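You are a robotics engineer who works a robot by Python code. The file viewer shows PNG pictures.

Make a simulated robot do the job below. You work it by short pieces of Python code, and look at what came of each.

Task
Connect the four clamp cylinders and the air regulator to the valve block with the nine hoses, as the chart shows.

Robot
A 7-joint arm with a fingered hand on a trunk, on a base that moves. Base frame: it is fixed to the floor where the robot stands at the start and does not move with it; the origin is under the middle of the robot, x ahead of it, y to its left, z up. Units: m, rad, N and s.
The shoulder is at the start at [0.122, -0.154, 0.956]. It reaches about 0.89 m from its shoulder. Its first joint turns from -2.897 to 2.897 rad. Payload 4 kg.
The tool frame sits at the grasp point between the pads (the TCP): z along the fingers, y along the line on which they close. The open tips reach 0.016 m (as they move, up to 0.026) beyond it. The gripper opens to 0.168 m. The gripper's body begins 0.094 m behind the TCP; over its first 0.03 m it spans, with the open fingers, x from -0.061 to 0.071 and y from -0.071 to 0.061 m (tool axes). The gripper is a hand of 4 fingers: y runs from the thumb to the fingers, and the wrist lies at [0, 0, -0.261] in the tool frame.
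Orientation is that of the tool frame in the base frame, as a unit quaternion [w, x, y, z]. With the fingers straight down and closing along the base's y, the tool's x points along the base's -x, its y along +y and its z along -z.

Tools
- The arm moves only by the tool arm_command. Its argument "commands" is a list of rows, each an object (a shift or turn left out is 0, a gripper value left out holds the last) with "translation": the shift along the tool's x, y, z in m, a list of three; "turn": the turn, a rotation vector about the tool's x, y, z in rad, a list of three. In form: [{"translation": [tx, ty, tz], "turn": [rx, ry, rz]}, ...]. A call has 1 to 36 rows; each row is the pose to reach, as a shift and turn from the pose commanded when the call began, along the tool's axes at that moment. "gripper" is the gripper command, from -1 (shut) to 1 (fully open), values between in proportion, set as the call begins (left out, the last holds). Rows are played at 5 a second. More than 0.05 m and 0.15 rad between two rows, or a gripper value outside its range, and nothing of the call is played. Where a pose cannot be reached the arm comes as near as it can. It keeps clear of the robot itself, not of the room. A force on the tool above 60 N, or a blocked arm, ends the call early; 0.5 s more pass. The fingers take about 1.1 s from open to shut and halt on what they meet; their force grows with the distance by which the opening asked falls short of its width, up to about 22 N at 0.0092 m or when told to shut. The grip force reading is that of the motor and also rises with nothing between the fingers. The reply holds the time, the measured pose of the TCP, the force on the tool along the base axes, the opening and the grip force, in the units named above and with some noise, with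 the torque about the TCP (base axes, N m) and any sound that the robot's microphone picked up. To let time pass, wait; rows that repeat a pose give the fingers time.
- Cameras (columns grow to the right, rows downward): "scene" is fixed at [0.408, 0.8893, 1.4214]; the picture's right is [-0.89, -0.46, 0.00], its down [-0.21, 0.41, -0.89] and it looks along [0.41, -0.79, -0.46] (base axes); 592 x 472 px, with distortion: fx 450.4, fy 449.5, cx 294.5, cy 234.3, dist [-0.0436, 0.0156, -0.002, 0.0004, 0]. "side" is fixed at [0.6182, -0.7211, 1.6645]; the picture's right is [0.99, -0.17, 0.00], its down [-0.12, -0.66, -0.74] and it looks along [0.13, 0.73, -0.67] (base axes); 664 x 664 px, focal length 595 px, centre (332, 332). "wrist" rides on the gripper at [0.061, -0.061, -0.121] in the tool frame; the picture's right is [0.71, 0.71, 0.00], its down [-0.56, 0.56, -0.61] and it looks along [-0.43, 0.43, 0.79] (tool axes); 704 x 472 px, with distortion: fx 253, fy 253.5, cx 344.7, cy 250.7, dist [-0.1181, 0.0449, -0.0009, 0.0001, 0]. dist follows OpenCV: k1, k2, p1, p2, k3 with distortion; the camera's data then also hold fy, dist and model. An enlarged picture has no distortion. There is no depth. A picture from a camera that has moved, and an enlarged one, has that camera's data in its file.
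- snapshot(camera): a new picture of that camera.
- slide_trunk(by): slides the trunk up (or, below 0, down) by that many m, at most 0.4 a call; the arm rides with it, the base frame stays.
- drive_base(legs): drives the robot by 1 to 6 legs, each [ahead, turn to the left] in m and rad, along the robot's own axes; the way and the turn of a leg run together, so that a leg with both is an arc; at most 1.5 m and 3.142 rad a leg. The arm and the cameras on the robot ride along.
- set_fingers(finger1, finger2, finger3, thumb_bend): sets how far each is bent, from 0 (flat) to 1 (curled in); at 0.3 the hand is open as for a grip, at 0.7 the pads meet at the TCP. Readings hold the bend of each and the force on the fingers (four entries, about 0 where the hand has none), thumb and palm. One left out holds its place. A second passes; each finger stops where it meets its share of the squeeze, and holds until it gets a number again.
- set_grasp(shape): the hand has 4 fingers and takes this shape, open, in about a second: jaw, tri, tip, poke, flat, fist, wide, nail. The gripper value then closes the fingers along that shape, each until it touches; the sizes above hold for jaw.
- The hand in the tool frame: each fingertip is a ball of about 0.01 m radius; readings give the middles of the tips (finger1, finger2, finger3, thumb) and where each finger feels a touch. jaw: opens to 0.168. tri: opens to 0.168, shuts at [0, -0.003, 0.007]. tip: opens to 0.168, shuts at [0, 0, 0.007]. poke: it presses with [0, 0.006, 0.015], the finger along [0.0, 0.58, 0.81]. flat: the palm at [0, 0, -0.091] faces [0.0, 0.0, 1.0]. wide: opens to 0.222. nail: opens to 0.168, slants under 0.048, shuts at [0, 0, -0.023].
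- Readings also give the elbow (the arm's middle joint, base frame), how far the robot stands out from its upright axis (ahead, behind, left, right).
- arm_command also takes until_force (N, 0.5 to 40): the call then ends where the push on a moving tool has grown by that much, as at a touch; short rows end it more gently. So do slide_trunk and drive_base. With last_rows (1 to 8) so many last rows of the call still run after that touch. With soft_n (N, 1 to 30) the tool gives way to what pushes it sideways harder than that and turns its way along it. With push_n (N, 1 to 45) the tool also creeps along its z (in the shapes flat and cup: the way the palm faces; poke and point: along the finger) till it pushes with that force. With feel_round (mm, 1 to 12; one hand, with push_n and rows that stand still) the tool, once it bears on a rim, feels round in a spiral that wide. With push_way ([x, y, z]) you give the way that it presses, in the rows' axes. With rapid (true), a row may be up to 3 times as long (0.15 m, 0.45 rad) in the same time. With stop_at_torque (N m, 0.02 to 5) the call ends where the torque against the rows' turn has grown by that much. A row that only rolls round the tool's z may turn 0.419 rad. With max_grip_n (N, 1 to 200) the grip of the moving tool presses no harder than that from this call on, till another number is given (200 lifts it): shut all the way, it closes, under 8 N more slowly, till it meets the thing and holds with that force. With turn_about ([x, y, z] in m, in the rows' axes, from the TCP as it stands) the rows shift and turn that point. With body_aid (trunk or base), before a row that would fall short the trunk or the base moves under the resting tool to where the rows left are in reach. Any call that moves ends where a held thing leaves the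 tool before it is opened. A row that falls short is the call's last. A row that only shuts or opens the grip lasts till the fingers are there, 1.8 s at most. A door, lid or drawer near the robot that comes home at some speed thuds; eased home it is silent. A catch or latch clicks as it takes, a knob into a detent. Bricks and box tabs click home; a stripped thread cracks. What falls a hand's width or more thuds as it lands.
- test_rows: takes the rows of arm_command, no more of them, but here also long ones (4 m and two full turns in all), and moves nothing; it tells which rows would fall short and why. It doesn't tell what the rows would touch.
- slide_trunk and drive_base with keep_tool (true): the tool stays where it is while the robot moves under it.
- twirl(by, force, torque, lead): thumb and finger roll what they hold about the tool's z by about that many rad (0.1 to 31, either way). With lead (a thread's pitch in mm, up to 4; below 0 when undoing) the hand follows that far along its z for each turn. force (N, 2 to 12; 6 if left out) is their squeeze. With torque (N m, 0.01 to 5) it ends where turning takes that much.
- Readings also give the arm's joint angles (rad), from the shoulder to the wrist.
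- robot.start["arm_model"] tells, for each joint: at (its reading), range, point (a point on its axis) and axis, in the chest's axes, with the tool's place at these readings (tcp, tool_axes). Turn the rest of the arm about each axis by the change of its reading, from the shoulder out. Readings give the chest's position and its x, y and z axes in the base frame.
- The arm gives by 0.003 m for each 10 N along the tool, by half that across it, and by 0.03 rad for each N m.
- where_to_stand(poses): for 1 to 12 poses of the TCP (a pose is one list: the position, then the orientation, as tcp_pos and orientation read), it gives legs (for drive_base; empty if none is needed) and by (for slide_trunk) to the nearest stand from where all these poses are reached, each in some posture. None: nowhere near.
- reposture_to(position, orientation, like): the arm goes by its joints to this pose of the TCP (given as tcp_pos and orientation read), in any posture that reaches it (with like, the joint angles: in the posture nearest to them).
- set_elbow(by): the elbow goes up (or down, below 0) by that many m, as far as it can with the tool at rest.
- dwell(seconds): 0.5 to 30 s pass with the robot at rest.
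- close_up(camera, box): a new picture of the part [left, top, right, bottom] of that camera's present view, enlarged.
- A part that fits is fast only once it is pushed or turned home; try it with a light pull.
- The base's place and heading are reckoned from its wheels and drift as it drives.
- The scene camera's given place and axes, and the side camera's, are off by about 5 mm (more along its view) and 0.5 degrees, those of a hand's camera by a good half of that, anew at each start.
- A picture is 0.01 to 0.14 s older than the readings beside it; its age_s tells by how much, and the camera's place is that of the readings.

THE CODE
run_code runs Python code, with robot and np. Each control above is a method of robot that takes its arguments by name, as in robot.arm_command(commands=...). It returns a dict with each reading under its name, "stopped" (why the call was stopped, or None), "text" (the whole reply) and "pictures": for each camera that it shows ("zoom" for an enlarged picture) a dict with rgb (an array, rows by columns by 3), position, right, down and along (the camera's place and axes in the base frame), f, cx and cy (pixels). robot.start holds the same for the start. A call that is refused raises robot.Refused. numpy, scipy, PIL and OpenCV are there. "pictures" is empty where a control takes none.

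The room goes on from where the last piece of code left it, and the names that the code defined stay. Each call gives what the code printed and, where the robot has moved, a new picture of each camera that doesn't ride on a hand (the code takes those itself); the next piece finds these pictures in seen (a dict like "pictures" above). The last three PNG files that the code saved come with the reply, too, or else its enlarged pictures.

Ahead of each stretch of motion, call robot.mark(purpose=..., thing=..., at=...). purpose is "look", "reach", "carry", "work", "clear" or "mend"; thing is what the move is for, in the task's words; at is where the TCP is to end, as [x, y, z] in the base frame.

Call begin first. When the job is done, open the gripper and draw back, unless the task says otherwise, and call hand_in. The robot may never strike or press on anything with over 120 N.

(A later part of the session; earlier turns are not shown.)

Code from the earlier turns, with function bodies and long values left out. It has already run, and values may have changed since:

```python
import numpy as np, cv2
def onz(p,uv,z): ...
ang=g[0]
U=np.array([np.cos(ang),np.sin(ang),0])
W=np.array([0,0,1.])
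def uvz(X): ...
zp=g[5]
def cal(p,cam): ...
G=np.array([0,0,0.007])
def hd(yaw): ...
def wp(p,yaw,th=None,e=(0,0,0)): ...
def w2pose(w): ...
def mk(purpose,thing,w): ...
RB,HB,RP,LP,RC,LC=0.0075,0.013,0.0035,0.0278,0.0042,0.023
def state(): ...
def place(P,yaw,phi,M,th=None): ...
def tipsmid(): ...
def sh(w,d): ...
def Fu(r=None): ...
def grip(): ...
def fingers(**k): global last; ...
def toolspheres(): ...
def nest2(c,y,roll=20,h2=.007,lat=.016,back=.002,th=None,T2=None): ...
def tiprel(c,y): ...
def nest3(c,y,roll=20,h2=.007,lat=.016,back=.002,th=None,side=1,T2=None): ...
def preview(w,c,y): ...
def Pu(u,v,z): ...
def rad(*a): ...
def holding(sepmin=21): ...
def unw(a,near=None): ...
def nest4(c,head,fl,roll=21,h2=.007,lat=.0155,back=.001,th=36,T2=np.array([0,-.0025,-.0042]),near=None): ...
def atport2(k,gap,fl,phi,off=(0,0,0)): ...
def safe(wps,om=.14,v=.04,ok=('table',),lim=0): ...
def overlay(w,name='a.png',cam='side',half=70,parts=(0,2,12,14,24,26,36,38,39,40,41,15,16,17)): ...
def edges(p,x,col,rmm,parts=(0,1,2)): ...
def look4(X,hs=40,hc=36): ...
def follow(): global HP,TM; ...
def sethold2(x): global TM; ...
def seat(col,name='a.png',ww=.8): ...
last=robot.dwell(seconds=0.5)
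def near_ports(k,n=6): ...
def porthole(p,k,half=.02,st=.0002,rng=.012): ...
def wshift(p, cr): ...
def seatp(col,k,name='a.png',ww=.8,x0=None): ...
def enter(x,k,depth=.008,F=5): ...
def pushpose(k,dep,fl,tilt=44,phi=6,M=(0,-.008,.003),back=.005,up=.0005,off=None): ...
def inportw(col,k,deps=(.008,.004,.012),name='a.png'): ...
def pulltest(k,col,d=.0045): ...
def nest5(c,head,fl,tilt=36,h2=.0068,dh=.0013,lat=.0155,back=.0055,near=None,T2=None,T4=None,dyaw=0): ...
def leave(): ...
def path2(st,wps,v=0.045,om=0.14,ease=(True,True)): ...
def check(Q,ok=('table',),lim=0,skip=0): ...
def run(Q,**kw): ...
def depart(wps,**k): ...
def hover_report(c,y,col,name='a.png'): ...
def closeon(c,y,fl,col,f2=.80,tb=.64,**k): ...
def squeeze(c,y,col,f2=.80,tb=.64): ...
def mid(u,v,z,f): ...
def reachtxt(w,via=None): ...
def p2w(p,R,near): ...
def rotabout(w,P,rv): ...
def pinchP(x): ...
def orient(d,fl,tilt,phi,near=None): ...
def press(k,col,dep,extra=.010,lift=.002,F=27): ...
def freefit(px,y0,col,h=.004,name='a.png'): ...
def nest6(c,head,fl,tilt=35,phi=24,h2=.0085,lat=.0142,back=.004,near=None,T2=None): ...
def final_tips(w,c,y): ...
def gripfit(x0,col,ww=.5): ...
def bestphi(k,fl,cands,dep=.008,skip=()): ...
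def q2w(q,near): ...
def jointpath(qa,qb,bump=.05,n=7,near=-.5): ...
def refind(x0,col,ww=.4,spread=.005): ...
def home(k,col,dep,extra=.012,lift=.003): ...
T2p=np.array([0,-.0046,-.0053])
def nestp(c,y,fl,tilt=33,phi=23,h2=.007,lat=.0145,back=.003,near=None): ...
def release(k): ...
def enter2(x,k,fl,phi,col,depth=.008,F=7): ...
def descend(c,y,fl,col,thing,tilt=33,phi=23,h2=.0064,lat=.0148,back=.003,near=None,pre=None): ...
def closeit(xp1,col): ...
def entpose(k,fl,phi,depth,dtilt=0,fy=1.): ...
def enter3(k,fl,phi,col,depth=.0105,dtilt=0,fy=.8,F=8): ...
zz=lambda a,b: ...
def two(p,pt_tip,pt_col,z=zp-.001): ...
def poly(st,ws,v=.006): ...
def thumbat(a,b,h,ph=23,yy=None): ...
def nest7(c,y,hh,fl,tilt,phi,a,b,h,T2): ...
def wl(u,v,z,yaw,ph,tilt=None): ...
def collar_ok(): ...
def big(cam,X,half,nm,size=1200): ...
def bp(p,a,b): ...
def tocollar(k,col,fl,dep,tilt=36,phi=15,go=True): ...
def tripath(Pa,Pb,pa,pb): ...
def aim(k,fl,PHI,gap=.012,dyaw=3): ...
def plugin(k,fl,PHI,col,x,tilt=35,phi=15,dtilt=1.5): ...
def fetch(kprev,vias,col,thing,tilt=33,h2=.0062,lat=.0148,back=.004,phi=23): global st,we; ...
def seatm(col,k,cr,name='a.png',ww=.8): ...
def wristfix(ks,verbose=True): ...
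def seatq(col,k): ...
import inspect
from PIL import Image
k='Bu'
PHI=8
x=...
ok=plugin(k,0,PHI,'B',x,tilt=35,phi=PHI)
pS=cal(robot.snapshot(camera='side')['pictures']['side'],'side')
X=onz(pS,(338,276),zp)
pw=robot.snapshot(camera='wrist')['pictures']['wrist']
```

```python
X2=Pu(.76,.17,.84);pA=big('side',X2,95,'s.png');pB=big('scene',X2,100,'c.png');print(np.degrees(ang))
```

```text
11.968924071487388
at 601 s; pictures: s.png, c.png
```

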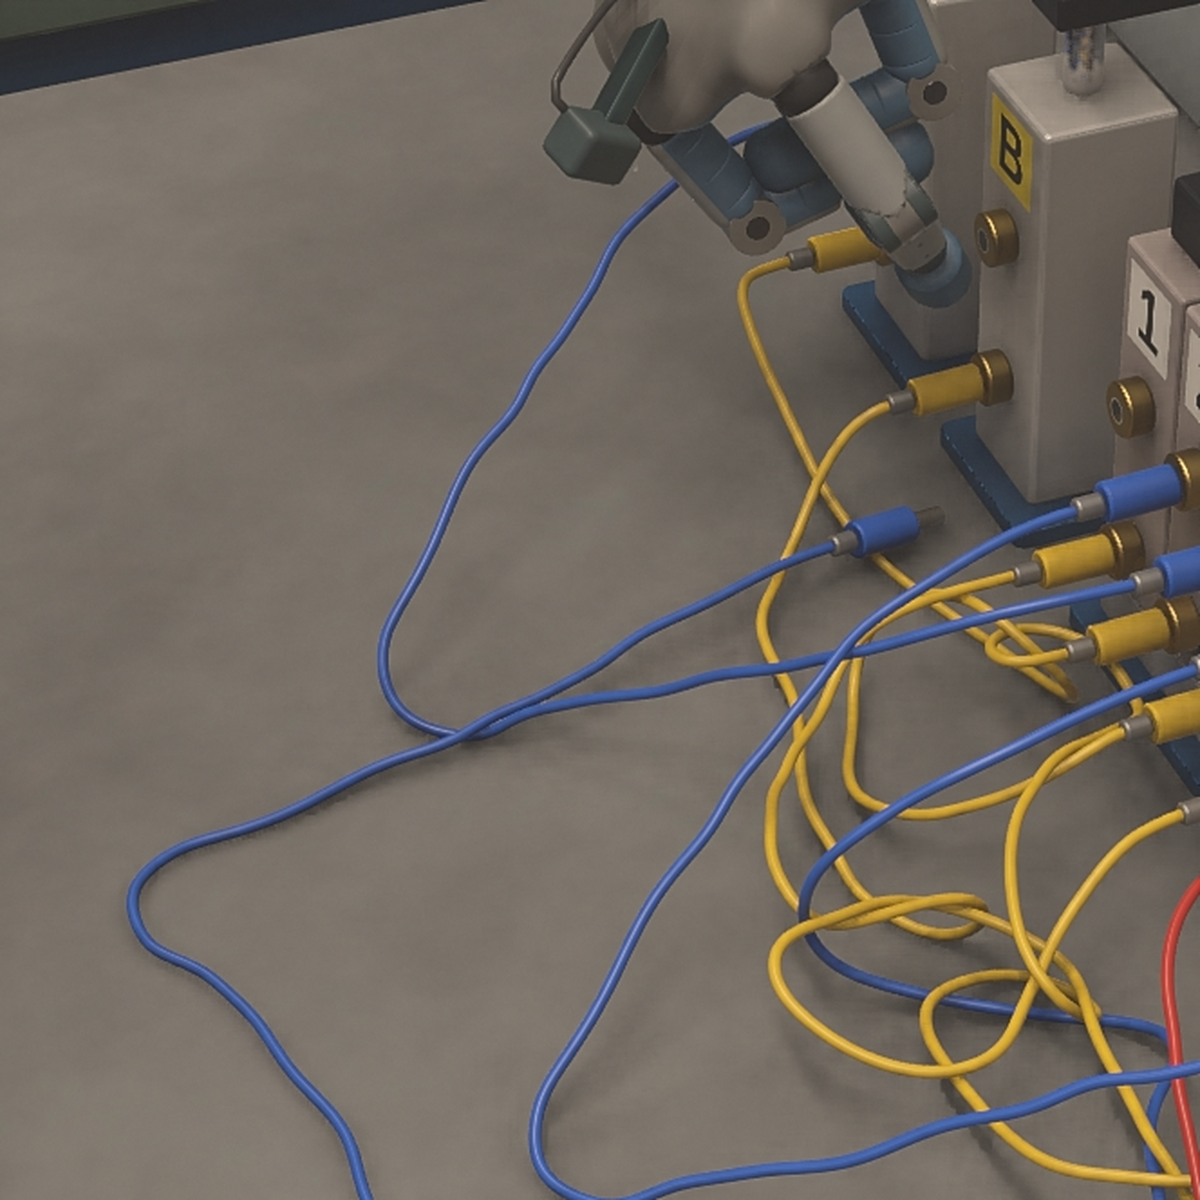

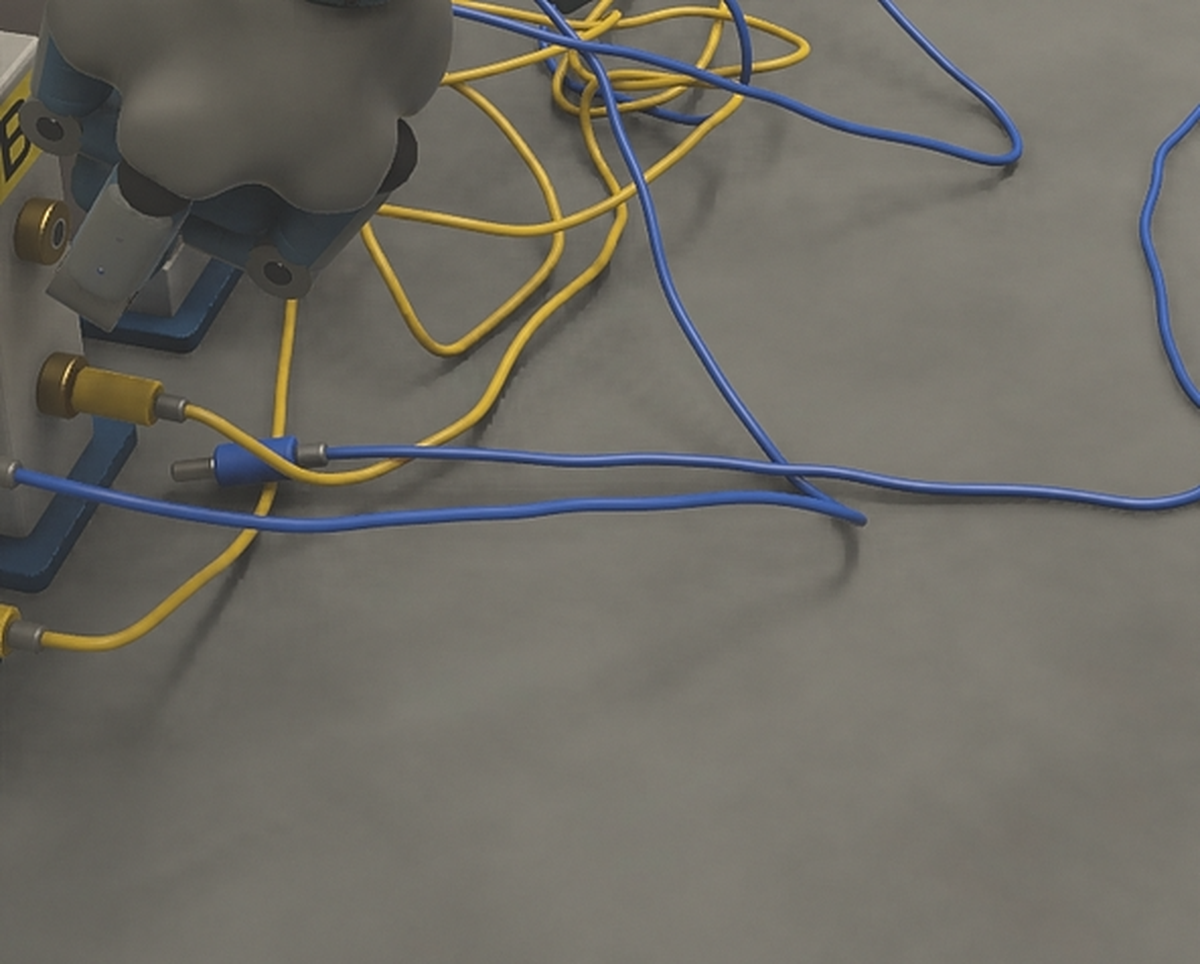

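```python
def rayof(p,a,b):
    q=bp(p,a,b);A=onz(p,q,0.8);B=onz(p,q,1.0);d=A-B;return B,d/np.linalg.norm(d)
def dens(P,n=30):
    P=np.array(P,float);return np.concatenate([np.linspace(P[i],P[i+1],n,endpoint=False) for i in range(len(P)-1)]+[P[-1:]])
def tri_curve(PA,PB):
    RB=[rayof(pB,*q) for q in dens(PB)];out=[]
    for a in PA:
        o1,d1=rayof(pA,*a);best=None
        for o2,d2 in RB:
            t=np.linalg.lstsq(np.c_[d1,-d2],o2-o1,rcond=None)[0];X1,X2_=o1+d1*t[0],o2+d2*t[1];e=np.linalg.norm(X1-X2_)
            if (X1[2]>.815) and (best is None or e<best[0]): best=(e,(X1+X2_)/2)
        if best: out.append(best[1]);print(a,uvz(best[1]).round(4),round(best[0]*1e3,1))
    return np.array(out)
print('own');Hown=tri_curve([(830,546),(785,564),(740,589),(690,612),(640,633),(600,663),(550,692),(500,715),(460,735),(400,760),(330,790),(270,820),(180,848)],[(328,452),(400,452),(480,453),(540,459),(600,462),(640,458),(700,461),(760,468),(830,471),(880,482),(930,489),(1040,493),(1140,503),(1199,492)])
print('Au');HAu=tri_curve([(675,187),(625,232),(597,280),(565,332),(535,372),(512,412),(472,460),(445,515),(425,565),(395,615),(383,665),(400,712),(450,735)],[(20,473),(110,500),(200,517),(310,526),(400,517),(520,512),(580,505),(660,504),(740,496),(800,503),(862,520)])
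print('3u');H3u=tri_curve([(500,725),(550,706),(620,696),(670,690),(720,676),(790,665),(850,651),(930,630),(1000,611)],[(862,520),(800,485),(750,425),(700,350),(668,290),(650,220),(635,170),(610,100),(595,60),(560,20),(540,0)])
print('Bl');HBl=tri_curve([(888,406),(850,430),(820,470),(797,530),(770,595),(763,630),(785,685)],[(186,409),(230,430),(280,465),(330,479),(390,466),(440,440),(480,412),(520,345),(545,310),(600,265),(622,210)])
```

```text
own
(830, 546) [0.8495 0.1745 0.8355] 0.1
(785, 564) [0.8304 0.1702 0.8359] 0.1
(740, 589) [0.8104 0.1639 0.8347] 0.4
(690, 612) [0.7899 0.1597 0.8335] 0.1
(640, 633) [0.7696 0.1558 0.8328] 0.0
(600, 663) [0.7517 0.1476 0.8308] 0.0
(550, 692) [0.7311 0.1417 0.8285] 0.1
(500, 715) [0.7114 0.138  0.8269] 0.0
(460, 735) [0.6954 0.134  0.826 ] 0.3
(400, 760) [0.673  0.1318 0.8235] 0.1
(330, 790) [0.6467 0.1271 0.8222] 0.2
(270, 820) [0.6238 0.1213 0.8209] 0.3
(180, 848) [0.5915 0.1177 0.8218] 0.3
Au
(675, 187) [0.8365 0.2952 0.9195] 0.2
(625, 232) [0.8128 0.2844 0.9122] 0.2
(597, 280) [0.7964 0.2695 0.9045] 0.1
(565, 332) [0.7785 0.2539 0.8962] 0.3
(535, 372) [0.7625 0.242  0.8904] 0.2
(512, 412) [0.7495 0.2296 0.8847] 0.1
(472, 460) [0.7298 0.2165 0.8778] 0.1
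(445, 515) [0.7142 0.2003 0.8692] 0.0
(425, 565) [0.7021 0.1874 0.8598] 0.1
(395, 615) [0.6871 0.1769 0.8497] 0.2
(383, 665) [0.6784 0.166  0.8381] 0.2
(400, 712) [0.6797 0.1533 0.8262] 0.3
(450, 735) [0.6945 0.1436 0.8188] 0.2
3u
(500, 725) [0.7097 0.1334 0.8265] 0.3
(550, 706) [0.7256 0.1239 0.8376] 0.3
(620, 696) [0.7453 0.1063 0.8495] 0.2
(670, 690) [0.7583 0.0918 0.8591] 0.1
(720, 676) [0.7698 0.0737 0.8755] 0.0
(790, 665) [0.7859 0.0506 0.8928] 0.2
(850, 651) [0.8001 0.0339 0.9069] 0.3
(930, 630) [0.822  0.0212 0.9182] 0.6
(1000, 611) [0.8335 0.015  0.9193] 22.4
Bl
(888, 406) [0.8838 0.2029 0.8696] 0.2
(850, 430) [0.8687 0.2027 0.863 ] 0.0
(820, 470) [0.8558 0.1998 0.8506] 0.1
(797, 530) [0.8412 0.1859 0.837 ] 0.0
(770, 595) [0.8205 0.1599 0.832 ] 0.0
(763, 630) [0.8112 0.1427 0.8315] 0.1
(785, 685) [0.8068 0.1101 0.8326] 0.0
at 601 s; pictures: none, as the robot has not moved
```

```python
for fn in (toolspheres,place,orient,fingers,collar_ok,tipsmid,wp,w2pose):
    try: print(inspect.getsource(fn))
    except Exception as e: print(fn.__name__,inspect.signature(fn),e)
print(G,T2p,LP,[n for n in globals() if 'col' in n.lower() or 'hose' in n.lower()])
HS={'Au':dens(HAu,6),'3u':dens(H3u[:-1],6),'Bl':dens(HBl,6)}
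def hoseclr(w,H=HS):
    Lc,rr=toolspheres();p,R=w2pose(w);C=Lc@R.T+p;o={}
    for n,P in H.items():
        d=np.linalg.norm(C[:,None]-P[None],axis=2)-rr[:,None]-.002;i=np.unravel_index(d.argmin(),d.shape);o[n]=(round(d.min()*1e3),int(i[0]))
    return o
for u_,v_ in [(.775,.16),(.775,.175),(.775,.19),(.76,.16),(.76,.175),(.75,.16),(.78,.205)]:
    w=nestp(Pu(u_,v_,zp),ang+np.radians(12),0,near=.3);print(u_,v_,hoseclr(w),reachtxt(w,[sh(state(),-U*.08)])[:60])
```

```text
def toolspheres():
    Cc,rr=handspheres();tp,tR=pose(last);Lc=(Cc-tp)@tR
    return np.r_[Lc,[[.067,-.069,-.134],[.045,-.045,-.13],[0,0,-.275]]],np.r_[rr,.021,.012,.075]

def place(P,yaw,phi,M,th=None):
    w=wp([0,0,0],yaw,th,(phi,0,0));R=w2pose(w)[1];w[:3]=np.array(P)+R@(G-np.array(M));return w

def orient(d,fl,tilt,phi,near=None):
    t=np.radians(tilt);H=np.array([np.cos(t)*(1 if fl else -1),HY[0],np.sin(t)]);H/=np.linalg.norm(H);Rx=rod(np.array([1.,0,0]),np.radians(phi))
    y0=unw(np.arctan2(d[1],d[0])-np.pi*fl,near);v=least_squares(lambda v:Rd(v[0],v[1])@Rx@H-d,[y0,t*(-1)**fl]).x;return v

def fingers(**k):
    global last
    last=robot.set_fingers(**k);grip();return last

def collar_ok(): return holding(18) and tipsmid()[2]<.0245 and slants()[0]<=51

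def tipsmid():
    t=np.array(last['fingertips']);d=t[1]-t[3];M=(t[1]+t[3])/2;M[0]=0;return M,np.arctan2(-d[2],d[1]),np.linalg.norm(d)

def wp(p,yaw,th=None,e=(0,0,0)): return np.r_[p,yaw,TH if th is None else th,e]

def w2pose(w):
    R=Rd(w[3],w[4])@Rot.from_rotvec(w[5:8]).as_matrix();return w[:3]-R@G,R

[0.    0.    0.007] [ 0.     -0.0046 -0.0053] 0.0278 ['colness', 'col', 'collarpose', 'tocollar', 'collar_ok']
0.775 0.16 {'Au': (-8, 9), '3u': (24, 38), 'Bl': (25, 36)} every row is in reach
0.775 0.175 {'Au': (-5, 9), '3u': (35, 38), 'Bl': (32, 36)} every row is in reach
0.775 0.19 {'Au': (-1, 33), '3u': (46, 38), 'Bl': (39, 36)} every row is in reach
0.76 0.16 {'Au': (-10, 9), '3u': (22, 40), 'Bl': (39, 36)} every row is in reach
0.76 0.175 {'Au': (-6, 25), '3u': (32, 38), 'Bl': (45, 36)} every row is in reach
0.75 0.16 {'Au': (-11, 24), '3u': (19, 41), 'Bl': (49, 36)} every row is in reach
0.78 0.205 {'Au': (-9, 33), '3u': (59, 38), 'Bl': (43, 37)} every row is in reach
at 601 s; pictures: scene, side
```

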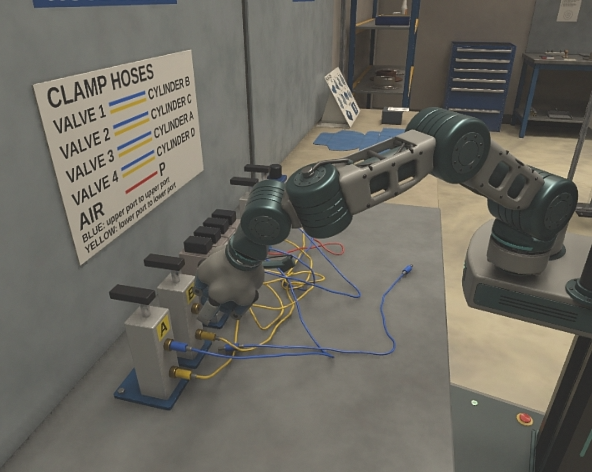

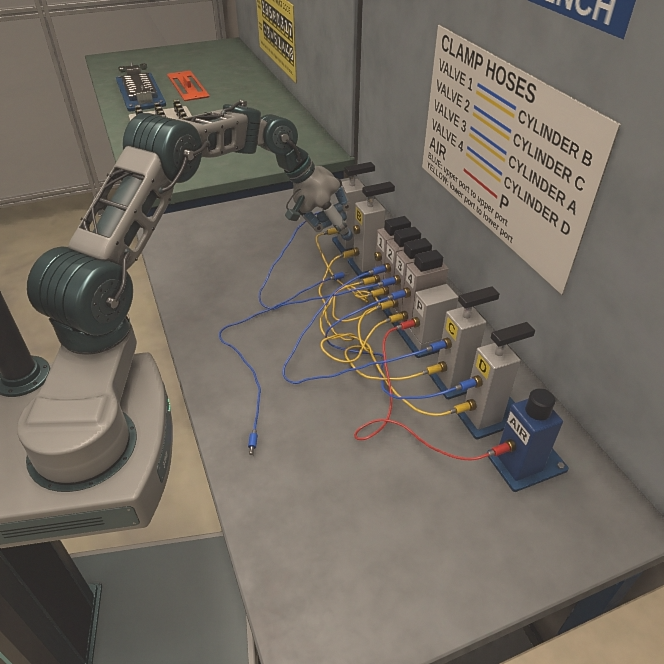

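```python
Ph=Pu(.780,.1578,.8332);yh=ang+np.radians(11.5)
wpin=place(Ph-W*.001,yh,0.,(0,0,.007),np.radians(25))
st=state();wa=sh(wpin,W*.022)
ws=[wl(.85,.195,.932,15,6,28),sh(wpin,W*.06+U*.02),wa]
Q=path2(st,ws,v=.022,om=.12)
print([hoseclr(q) for q in Q[2::2]],hoseclr(wpin))
if check(Q+[wpin],lim=0):
    mk('mend','fallen blue plug: reach for its hose',wpin);run(Q)
    fingers(finger2=.65,thumb_bend=.65)
    print(hoseclr(wpin),hoseclr(state()))
    pA=big('side',Ph,45,'s.png',800);pB=big('scene',Ph,45,'c.png',800)
    pw=robot.snapshot(camera='wrist')['pictures']['wrist'];Image.fromarray(pw['rgb']).resize((1408,944),Image.LANCZOS).save('a.png')
    print(tiprel(Ph,yh))
```

```text
[{'Au': (53, 14), '3u': (114, 38), 'Bl': (61, 36)}, {'Au': (51, 14), '3u': (78, 38), 'Bl': (68, 36)}, {'Au': (35, 14), '3u': (42, 38), 'Bl': (40, 36)}, {'Au': (19, 14), '3u': (21, 38), 'Bl': (26, 36)}] {'Au': (12, 22), '3u': (4, 38), 'Bl': (14, 36)}
11 every row is in reach {'table': (4.0, 10, 36)}
t 603.7 G uvz [0.7803 0.156  0.8538] yaw/tilt/roll [23.6 25.1 -0.3] F [0.0, 0.3, 0.1]  q [-1.72  1.05  0.62  1.84  0.1   0.25 -1.38]
  ff [0.0, 0.1, 0.1, 0.0, 0.0, 0.0] bend [0.88, 0.67, 1.0, 0.65] slant [40, 38] sep 35.8 chord None tips [[15.7, 4.6], [-20.1, 5.9]] touch-tip [None, None]
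{'Au': (3, 14), '3u': (4, 38), 'Bl': (12, 36)} {'Au': (11, 14), '3u': (16, 38), 'Bl': (20, 36)}
[[-1.6, 14.1, 23.2], [-0.7, -21.7, 21.9]]
at 605 s; pictures: scene, side, s.png, c.png, a.png
```

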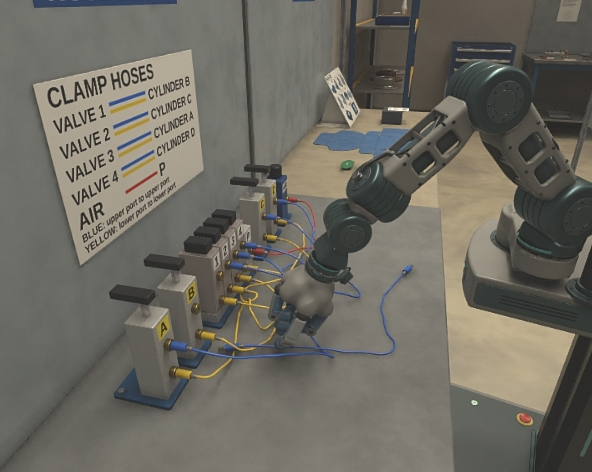

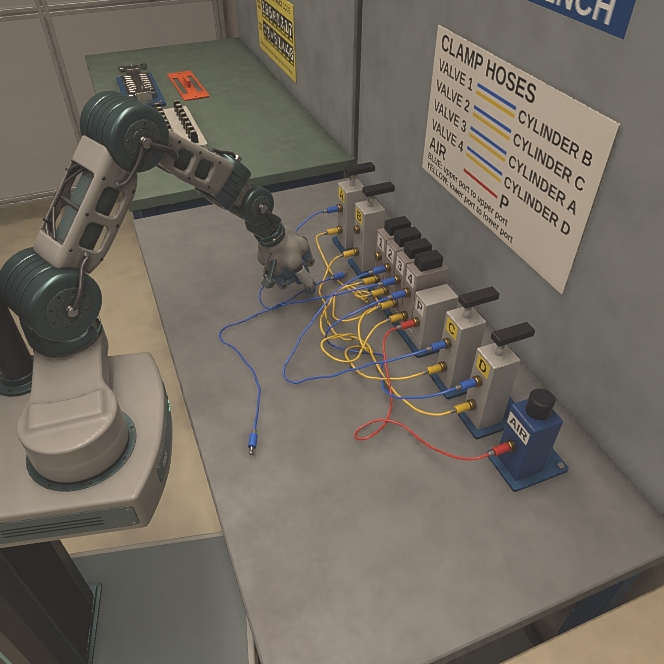

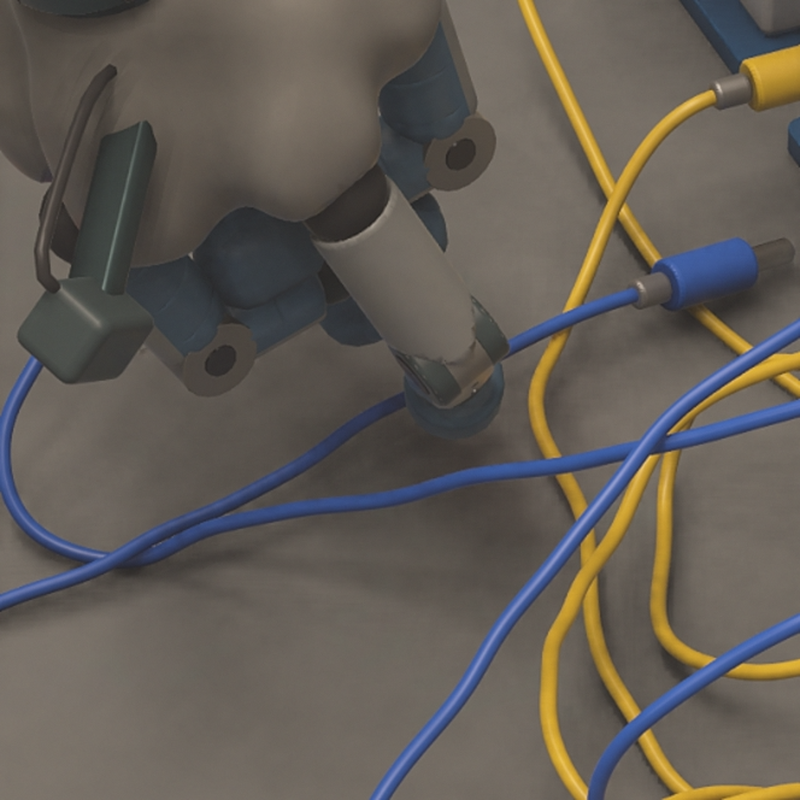

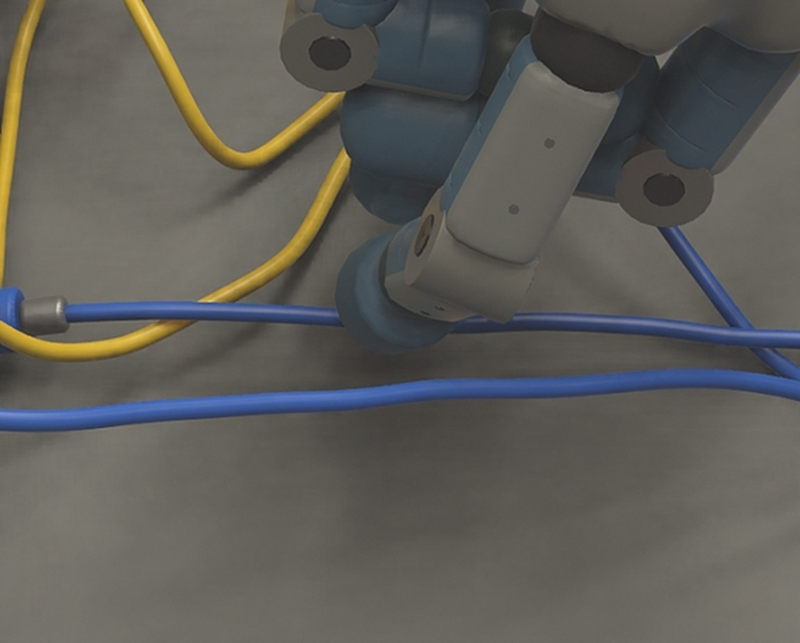

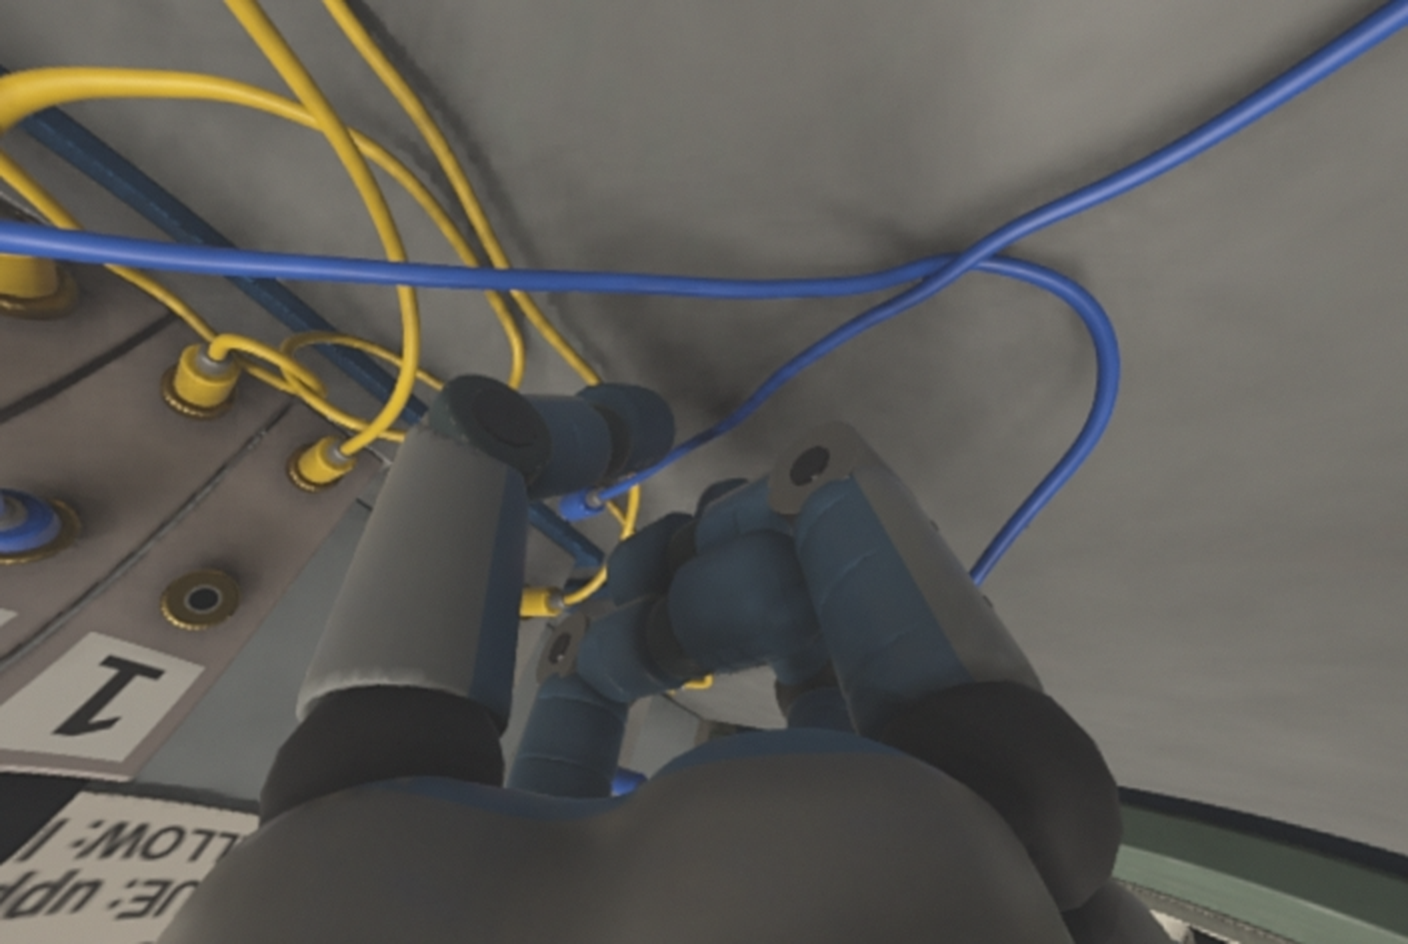

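```python
st=state();l=np.cross(W,hd(yh));wpin=sh(st,-W*.0232+l*.003)
Q=path2(st,[sh(st,-W*.008+l*.003),wpin],v=.008,om=.1,ease=(False,True))+[wpin]
mk('mend','fallen blue plug: pinch its hose',wpin);run(Q,until_force=5);print(Fu(),tiprel(Ph,yh))
t=tiprel(Ph,yh)
if not last['stopped'] and t[0][2]<2.5:
    fingers(finger2=.73,thumb_bend=.73);print(tiprel(Ph,yh),Fu())
    pA=big('side',Ph,45,'s.png',800);pB=big('scene',Ph,45,'c.png',800)
    pw=robot.snapshot(camera='wrist')['pictures']['wrist'];Image.fromarray(pw['rgb']).resize((1408,944),Image.LANCZOS).save('a.png')
```

```text
t 606.4 G uvz [0.7805 0.1585 0.8319] yaw/tilt/roll [23.5 25.1 -0.1] F [-0.7, -1.1, 3.4]  q [-1.71  1.04  0.68  1.84  0.1   0.2  -1.37]
[-0.9 -0.9  3.4] [[0.8, 20.7, -1.8], [0.8, -18.3, -0.4]]
  ff [0.0, 0.1, 0.0, 0.0, 3.5, 0.0] bend [0.88, 0.69, 1.0, 0.7] slant [39, 37] sep 25.3 chord None tips [[12.6, 5.6], [-12.7, 7.1]] touch-tip [None, [5.7, 0.6, 10.7]]
[[-0.3, 13.1, 0.7], [0.2, -12.2, -0.8]] [-0.2 -1.2  3.4]
at 607 s; pictures: scene, side, s.png, c.png, a.png
```

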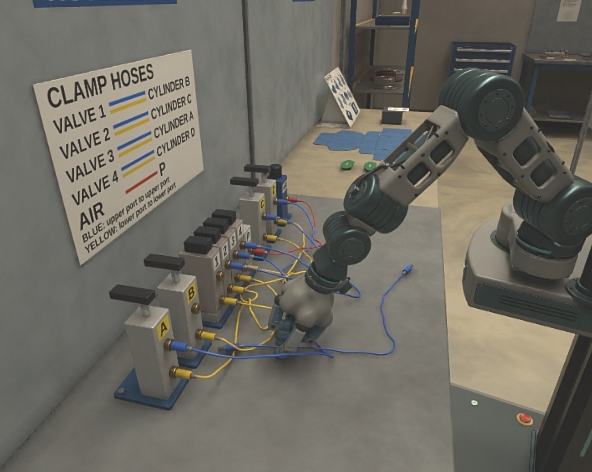

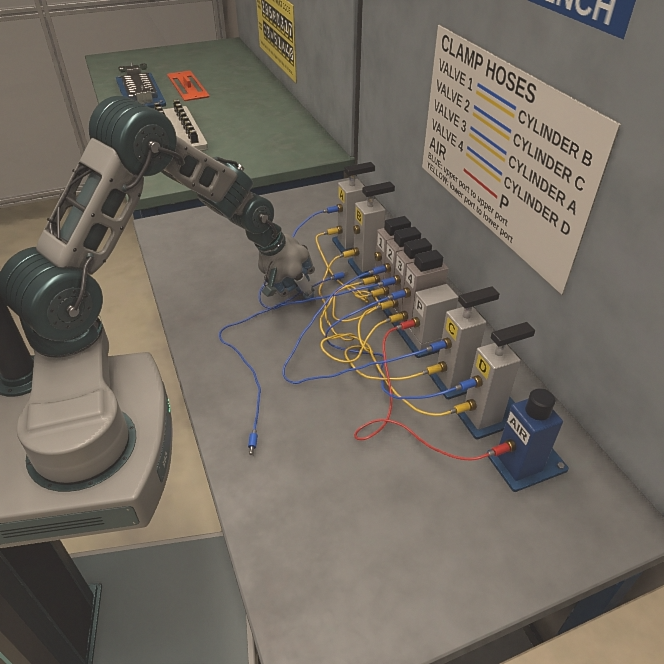

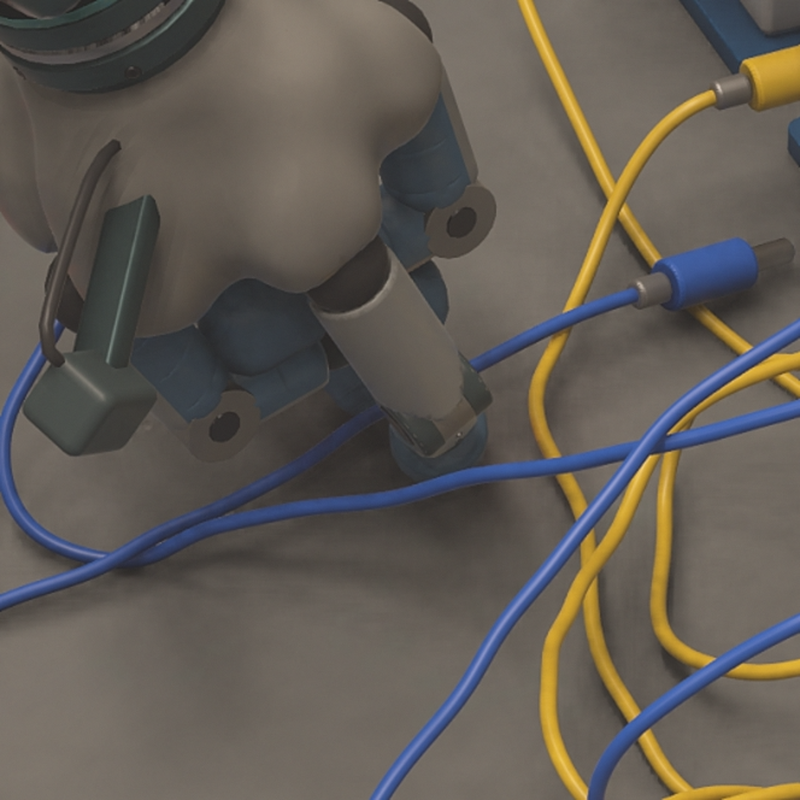

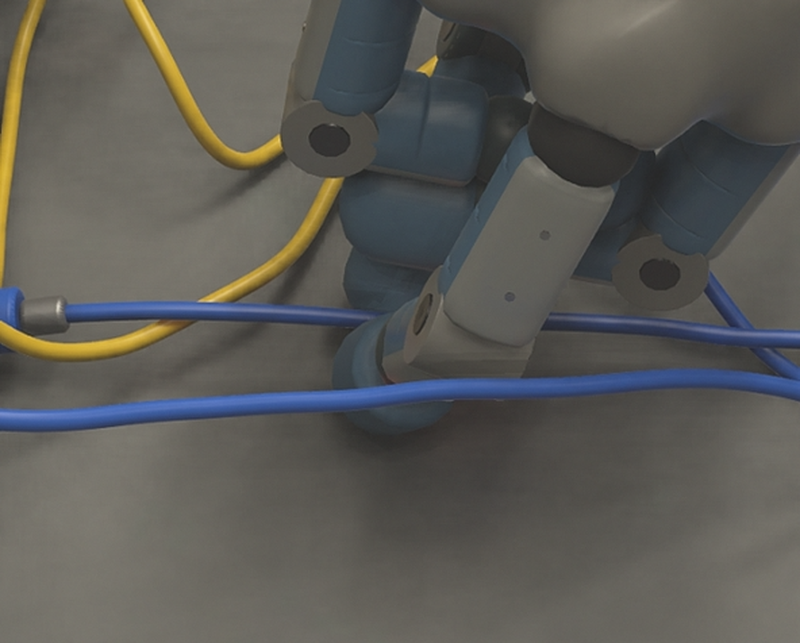

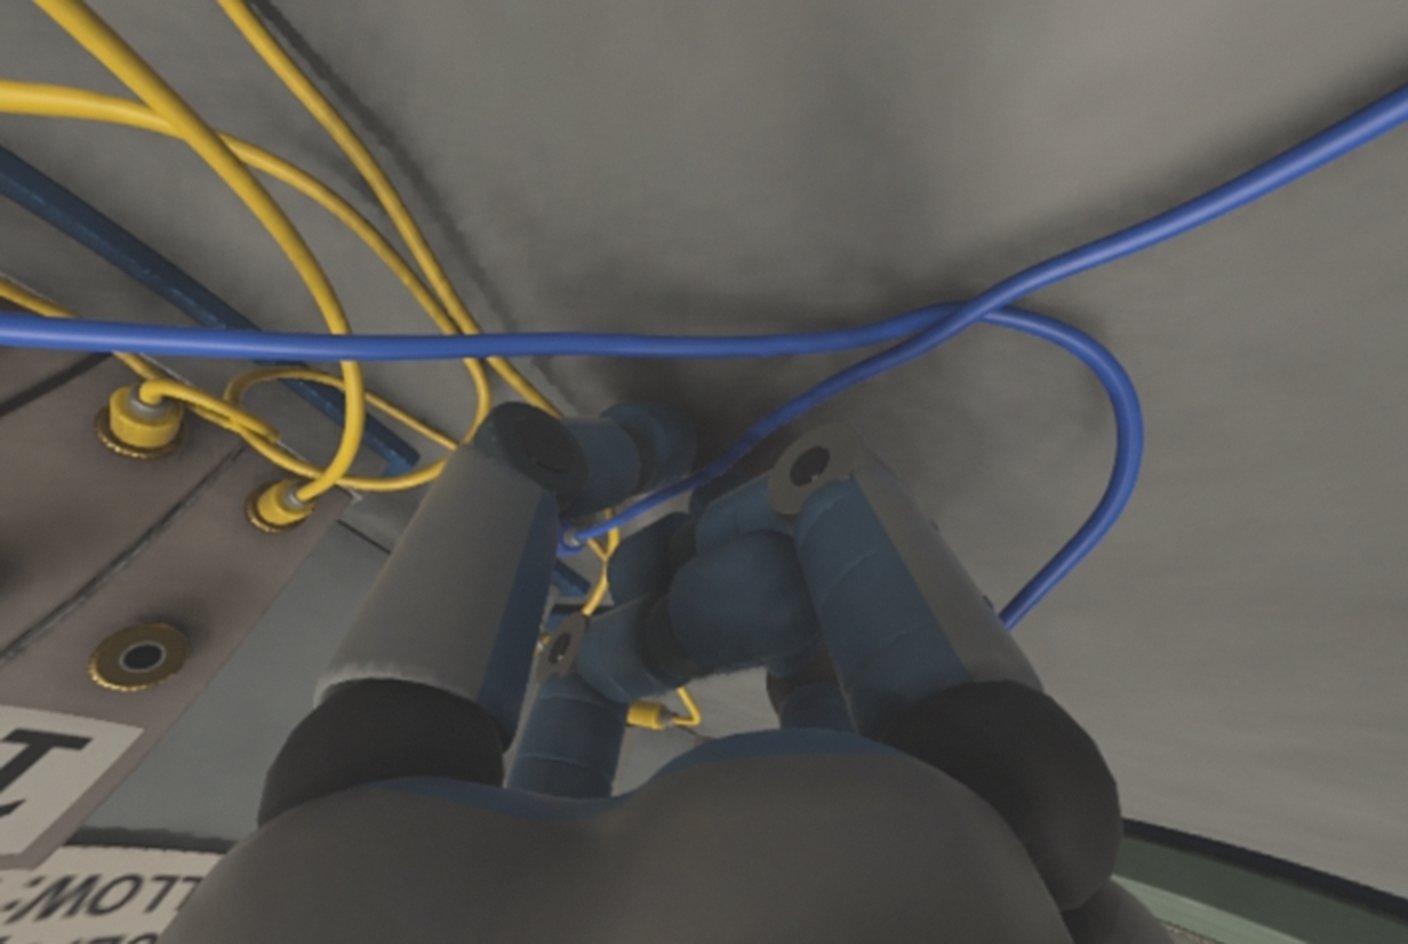

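```python
fingers(finger2=.78,thumb_bend=.77);print(tiprel(Ph,yh),Fu())
pw=robot.snapshot(camera='wrist')['pictures']['wrist'];Image.fromarray(pw['rgb'][150:330,250:450]).resize((1000,900),Image.LANCZOS).save('a.png')
```

```text
ff [0.1, 0.2, 0.0, 0.1, 0.0, 0.0] bend [0.88, 0.7, 1.0, 0.71] slant [40, 41] sep 17.7 chord None tips [[11.6, 5.4], [-6.1, 4.8]] touch-tip [None, None]
[[-0.9, 12.3, -0.6], [-0.7, -5.4, 0.1]] [ 0.3 -0.6  1.6]
at 608 s; pictures: scene, side, a.png
```

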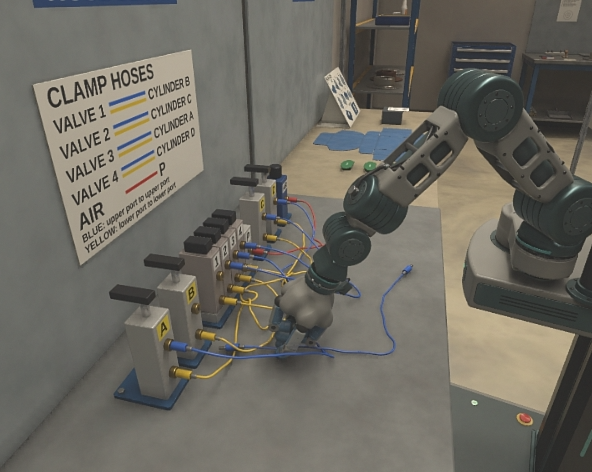

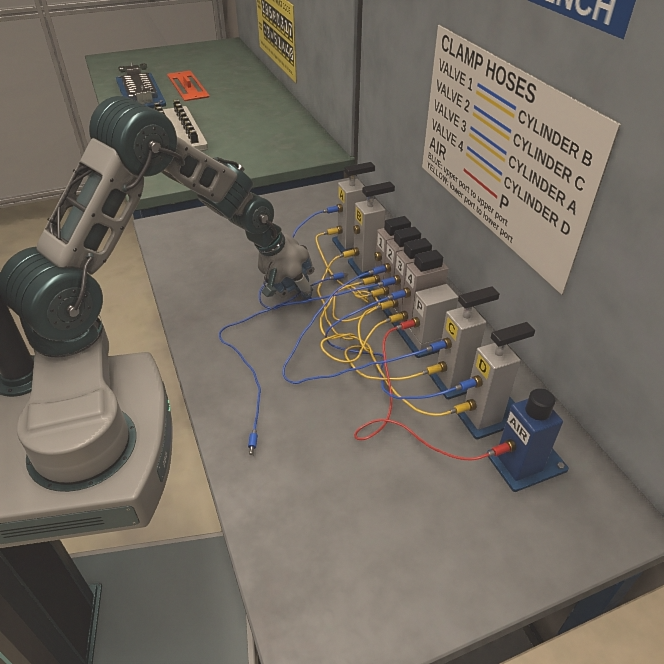

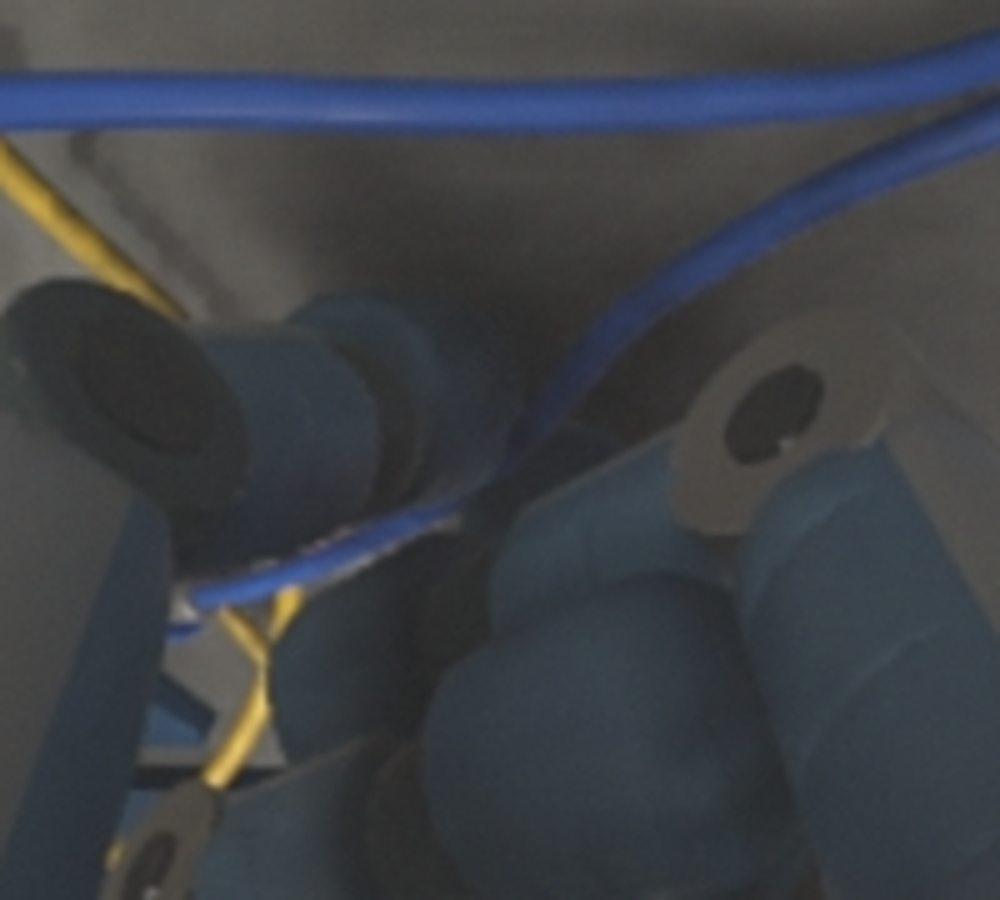

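```python
st=state();wend=st.copy();wend[:3]=Pu(.678,.140,.860)
Qd=[sh(st,W*.004)]+path2(sh(st,W*.004),[wl(.765,.157,.855,23.5,0,25),wl(.72,.148,.863,23.5,0,25),wend],v=.014,om=.1)
print(len(Qd),[hoseclr(q) for q in Qd[::3]],check(Qd))
n1=next(i for i,q in enumerate(Qd) if uvz(q[:3])[0]<.75)
mk('mend','fallen blue plug: draw it out by its hose',wend);run(Qd[:n1+1]);grip()
pA=big('side',Ph,55,'s.png',900);pB=big('scene',Ph,55,'c.png',900)
```

```text
12 every row is in reach {'table': (4.9, 0, 12)}
12 [{'Au': (6, 14), '3u': (12, 38), 'Bl': (17, 36)}, {'Au': (9, 14), '3u': (22, 37), 'Bl': (42, 36)}, {'Au': (10, 13), '3u': (15, 36), 'Bl': (78, 36)}, {'Au': (9, 12), '3u': (27, 36), 'Bl': (110, 36)}] True
t 609.9 G uvz [0.7466 0.1548 0.8585] yaw/tilt/roll [23.8 24.7  0.4] F [0.7, 0.4, -0.3]  q [-1.76  1.07  0.55  1.96  0.12  0.22 -1.36]
  ff [0.0, 0.1, 0.0, 0.0, 0.1, 0.0] bend [0.88, 0.7, 1.0, 0.71] slant [42, 39] sep 16.2 chord None tips [[11.4, 4.1], [-4.7, 5.9]] touch-tip [None, None]
at 610 s; pictures: scene, side, s.png, c.png
```

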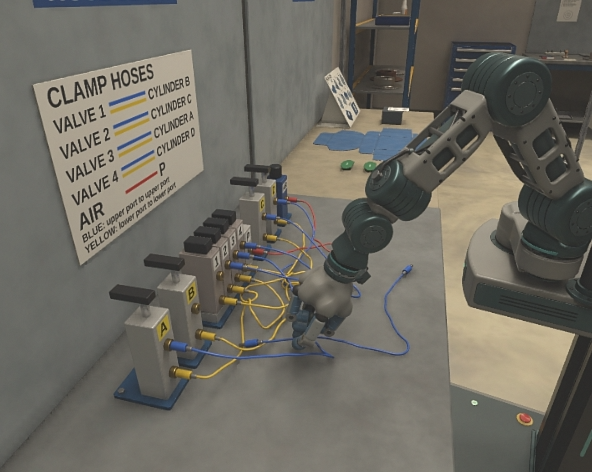

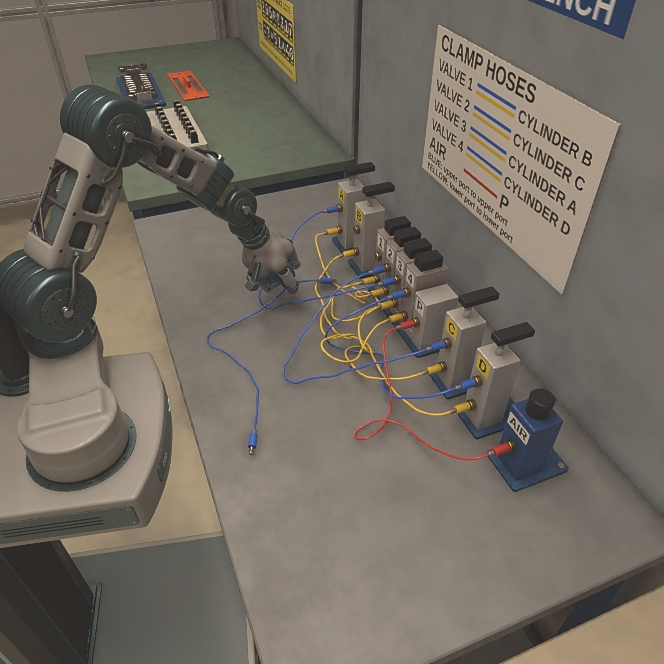

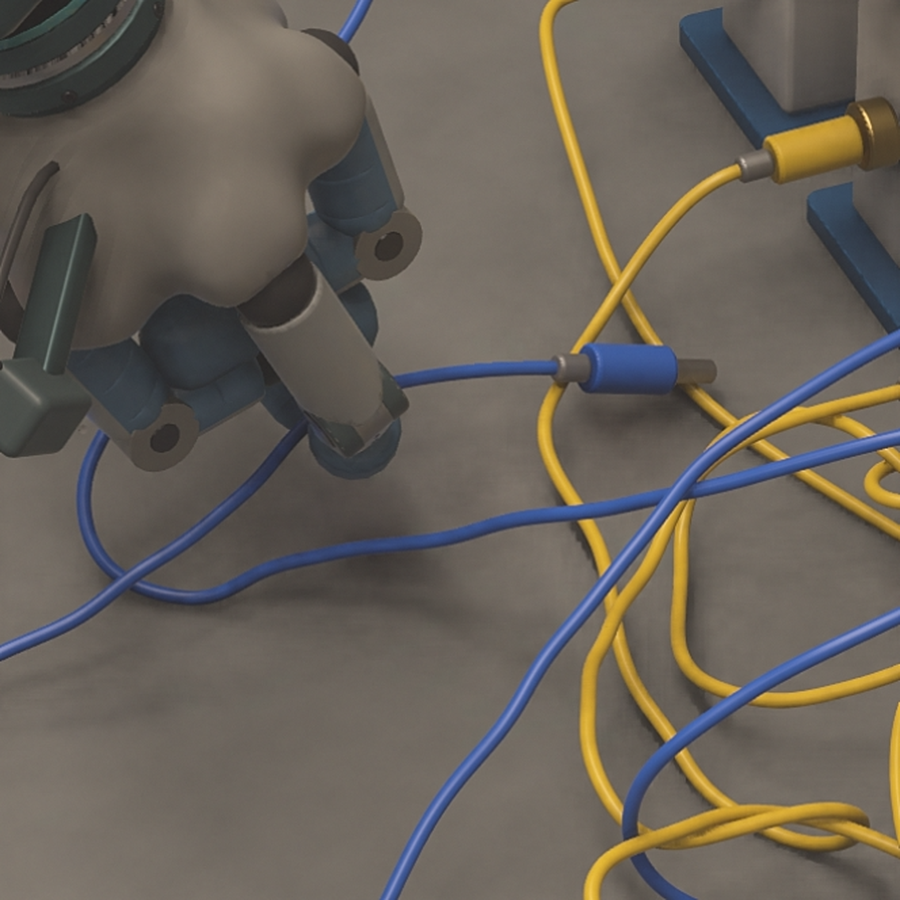

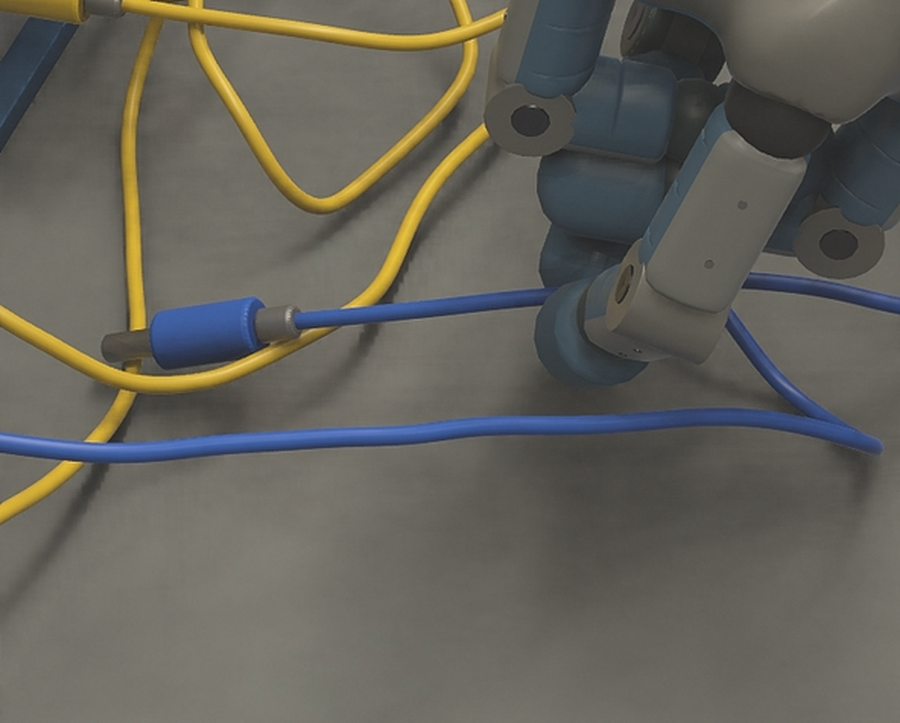

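```python
st=state();wend=wl(.676,.142,.862,23.5,0,25)
Qd=path2(st,[wl(.735,.153,.873,23.5,0,25),wl(.705,.147,.874,23.5,0,25),wend],v=.014,om=.1)
mk('mend','fallen blue plug: draw it out by its hose',wend);run(Qd);grip()
X3=Pu(.76,.16,.83);pA=big('side',X3,55,'s.png',900);pB=big('scene',X3,55,'c.png',900)
```

```text
t 611.9 G uvz [0.6759 0.1429 0.8604] yaw/tilt/roll [23.1 25.3 -0.1] F [-0.2, 0.3, 0.3]  q [-1.88  1.14  0.41  2.2   0.13  0.12 -1.3 ]
  ff [0.0, 0.1, 0.0, 0.0, 0.0, 0.1] bend [0.88, 0.7, 1.0, 0.71] slant [42, 39] sep 16.2 chord None tips [[11.4, 4.1], [-4.7, 5.9]] touch-tip [None, None]
at 612 s; pictures: scene, side, s.png, c.png
```

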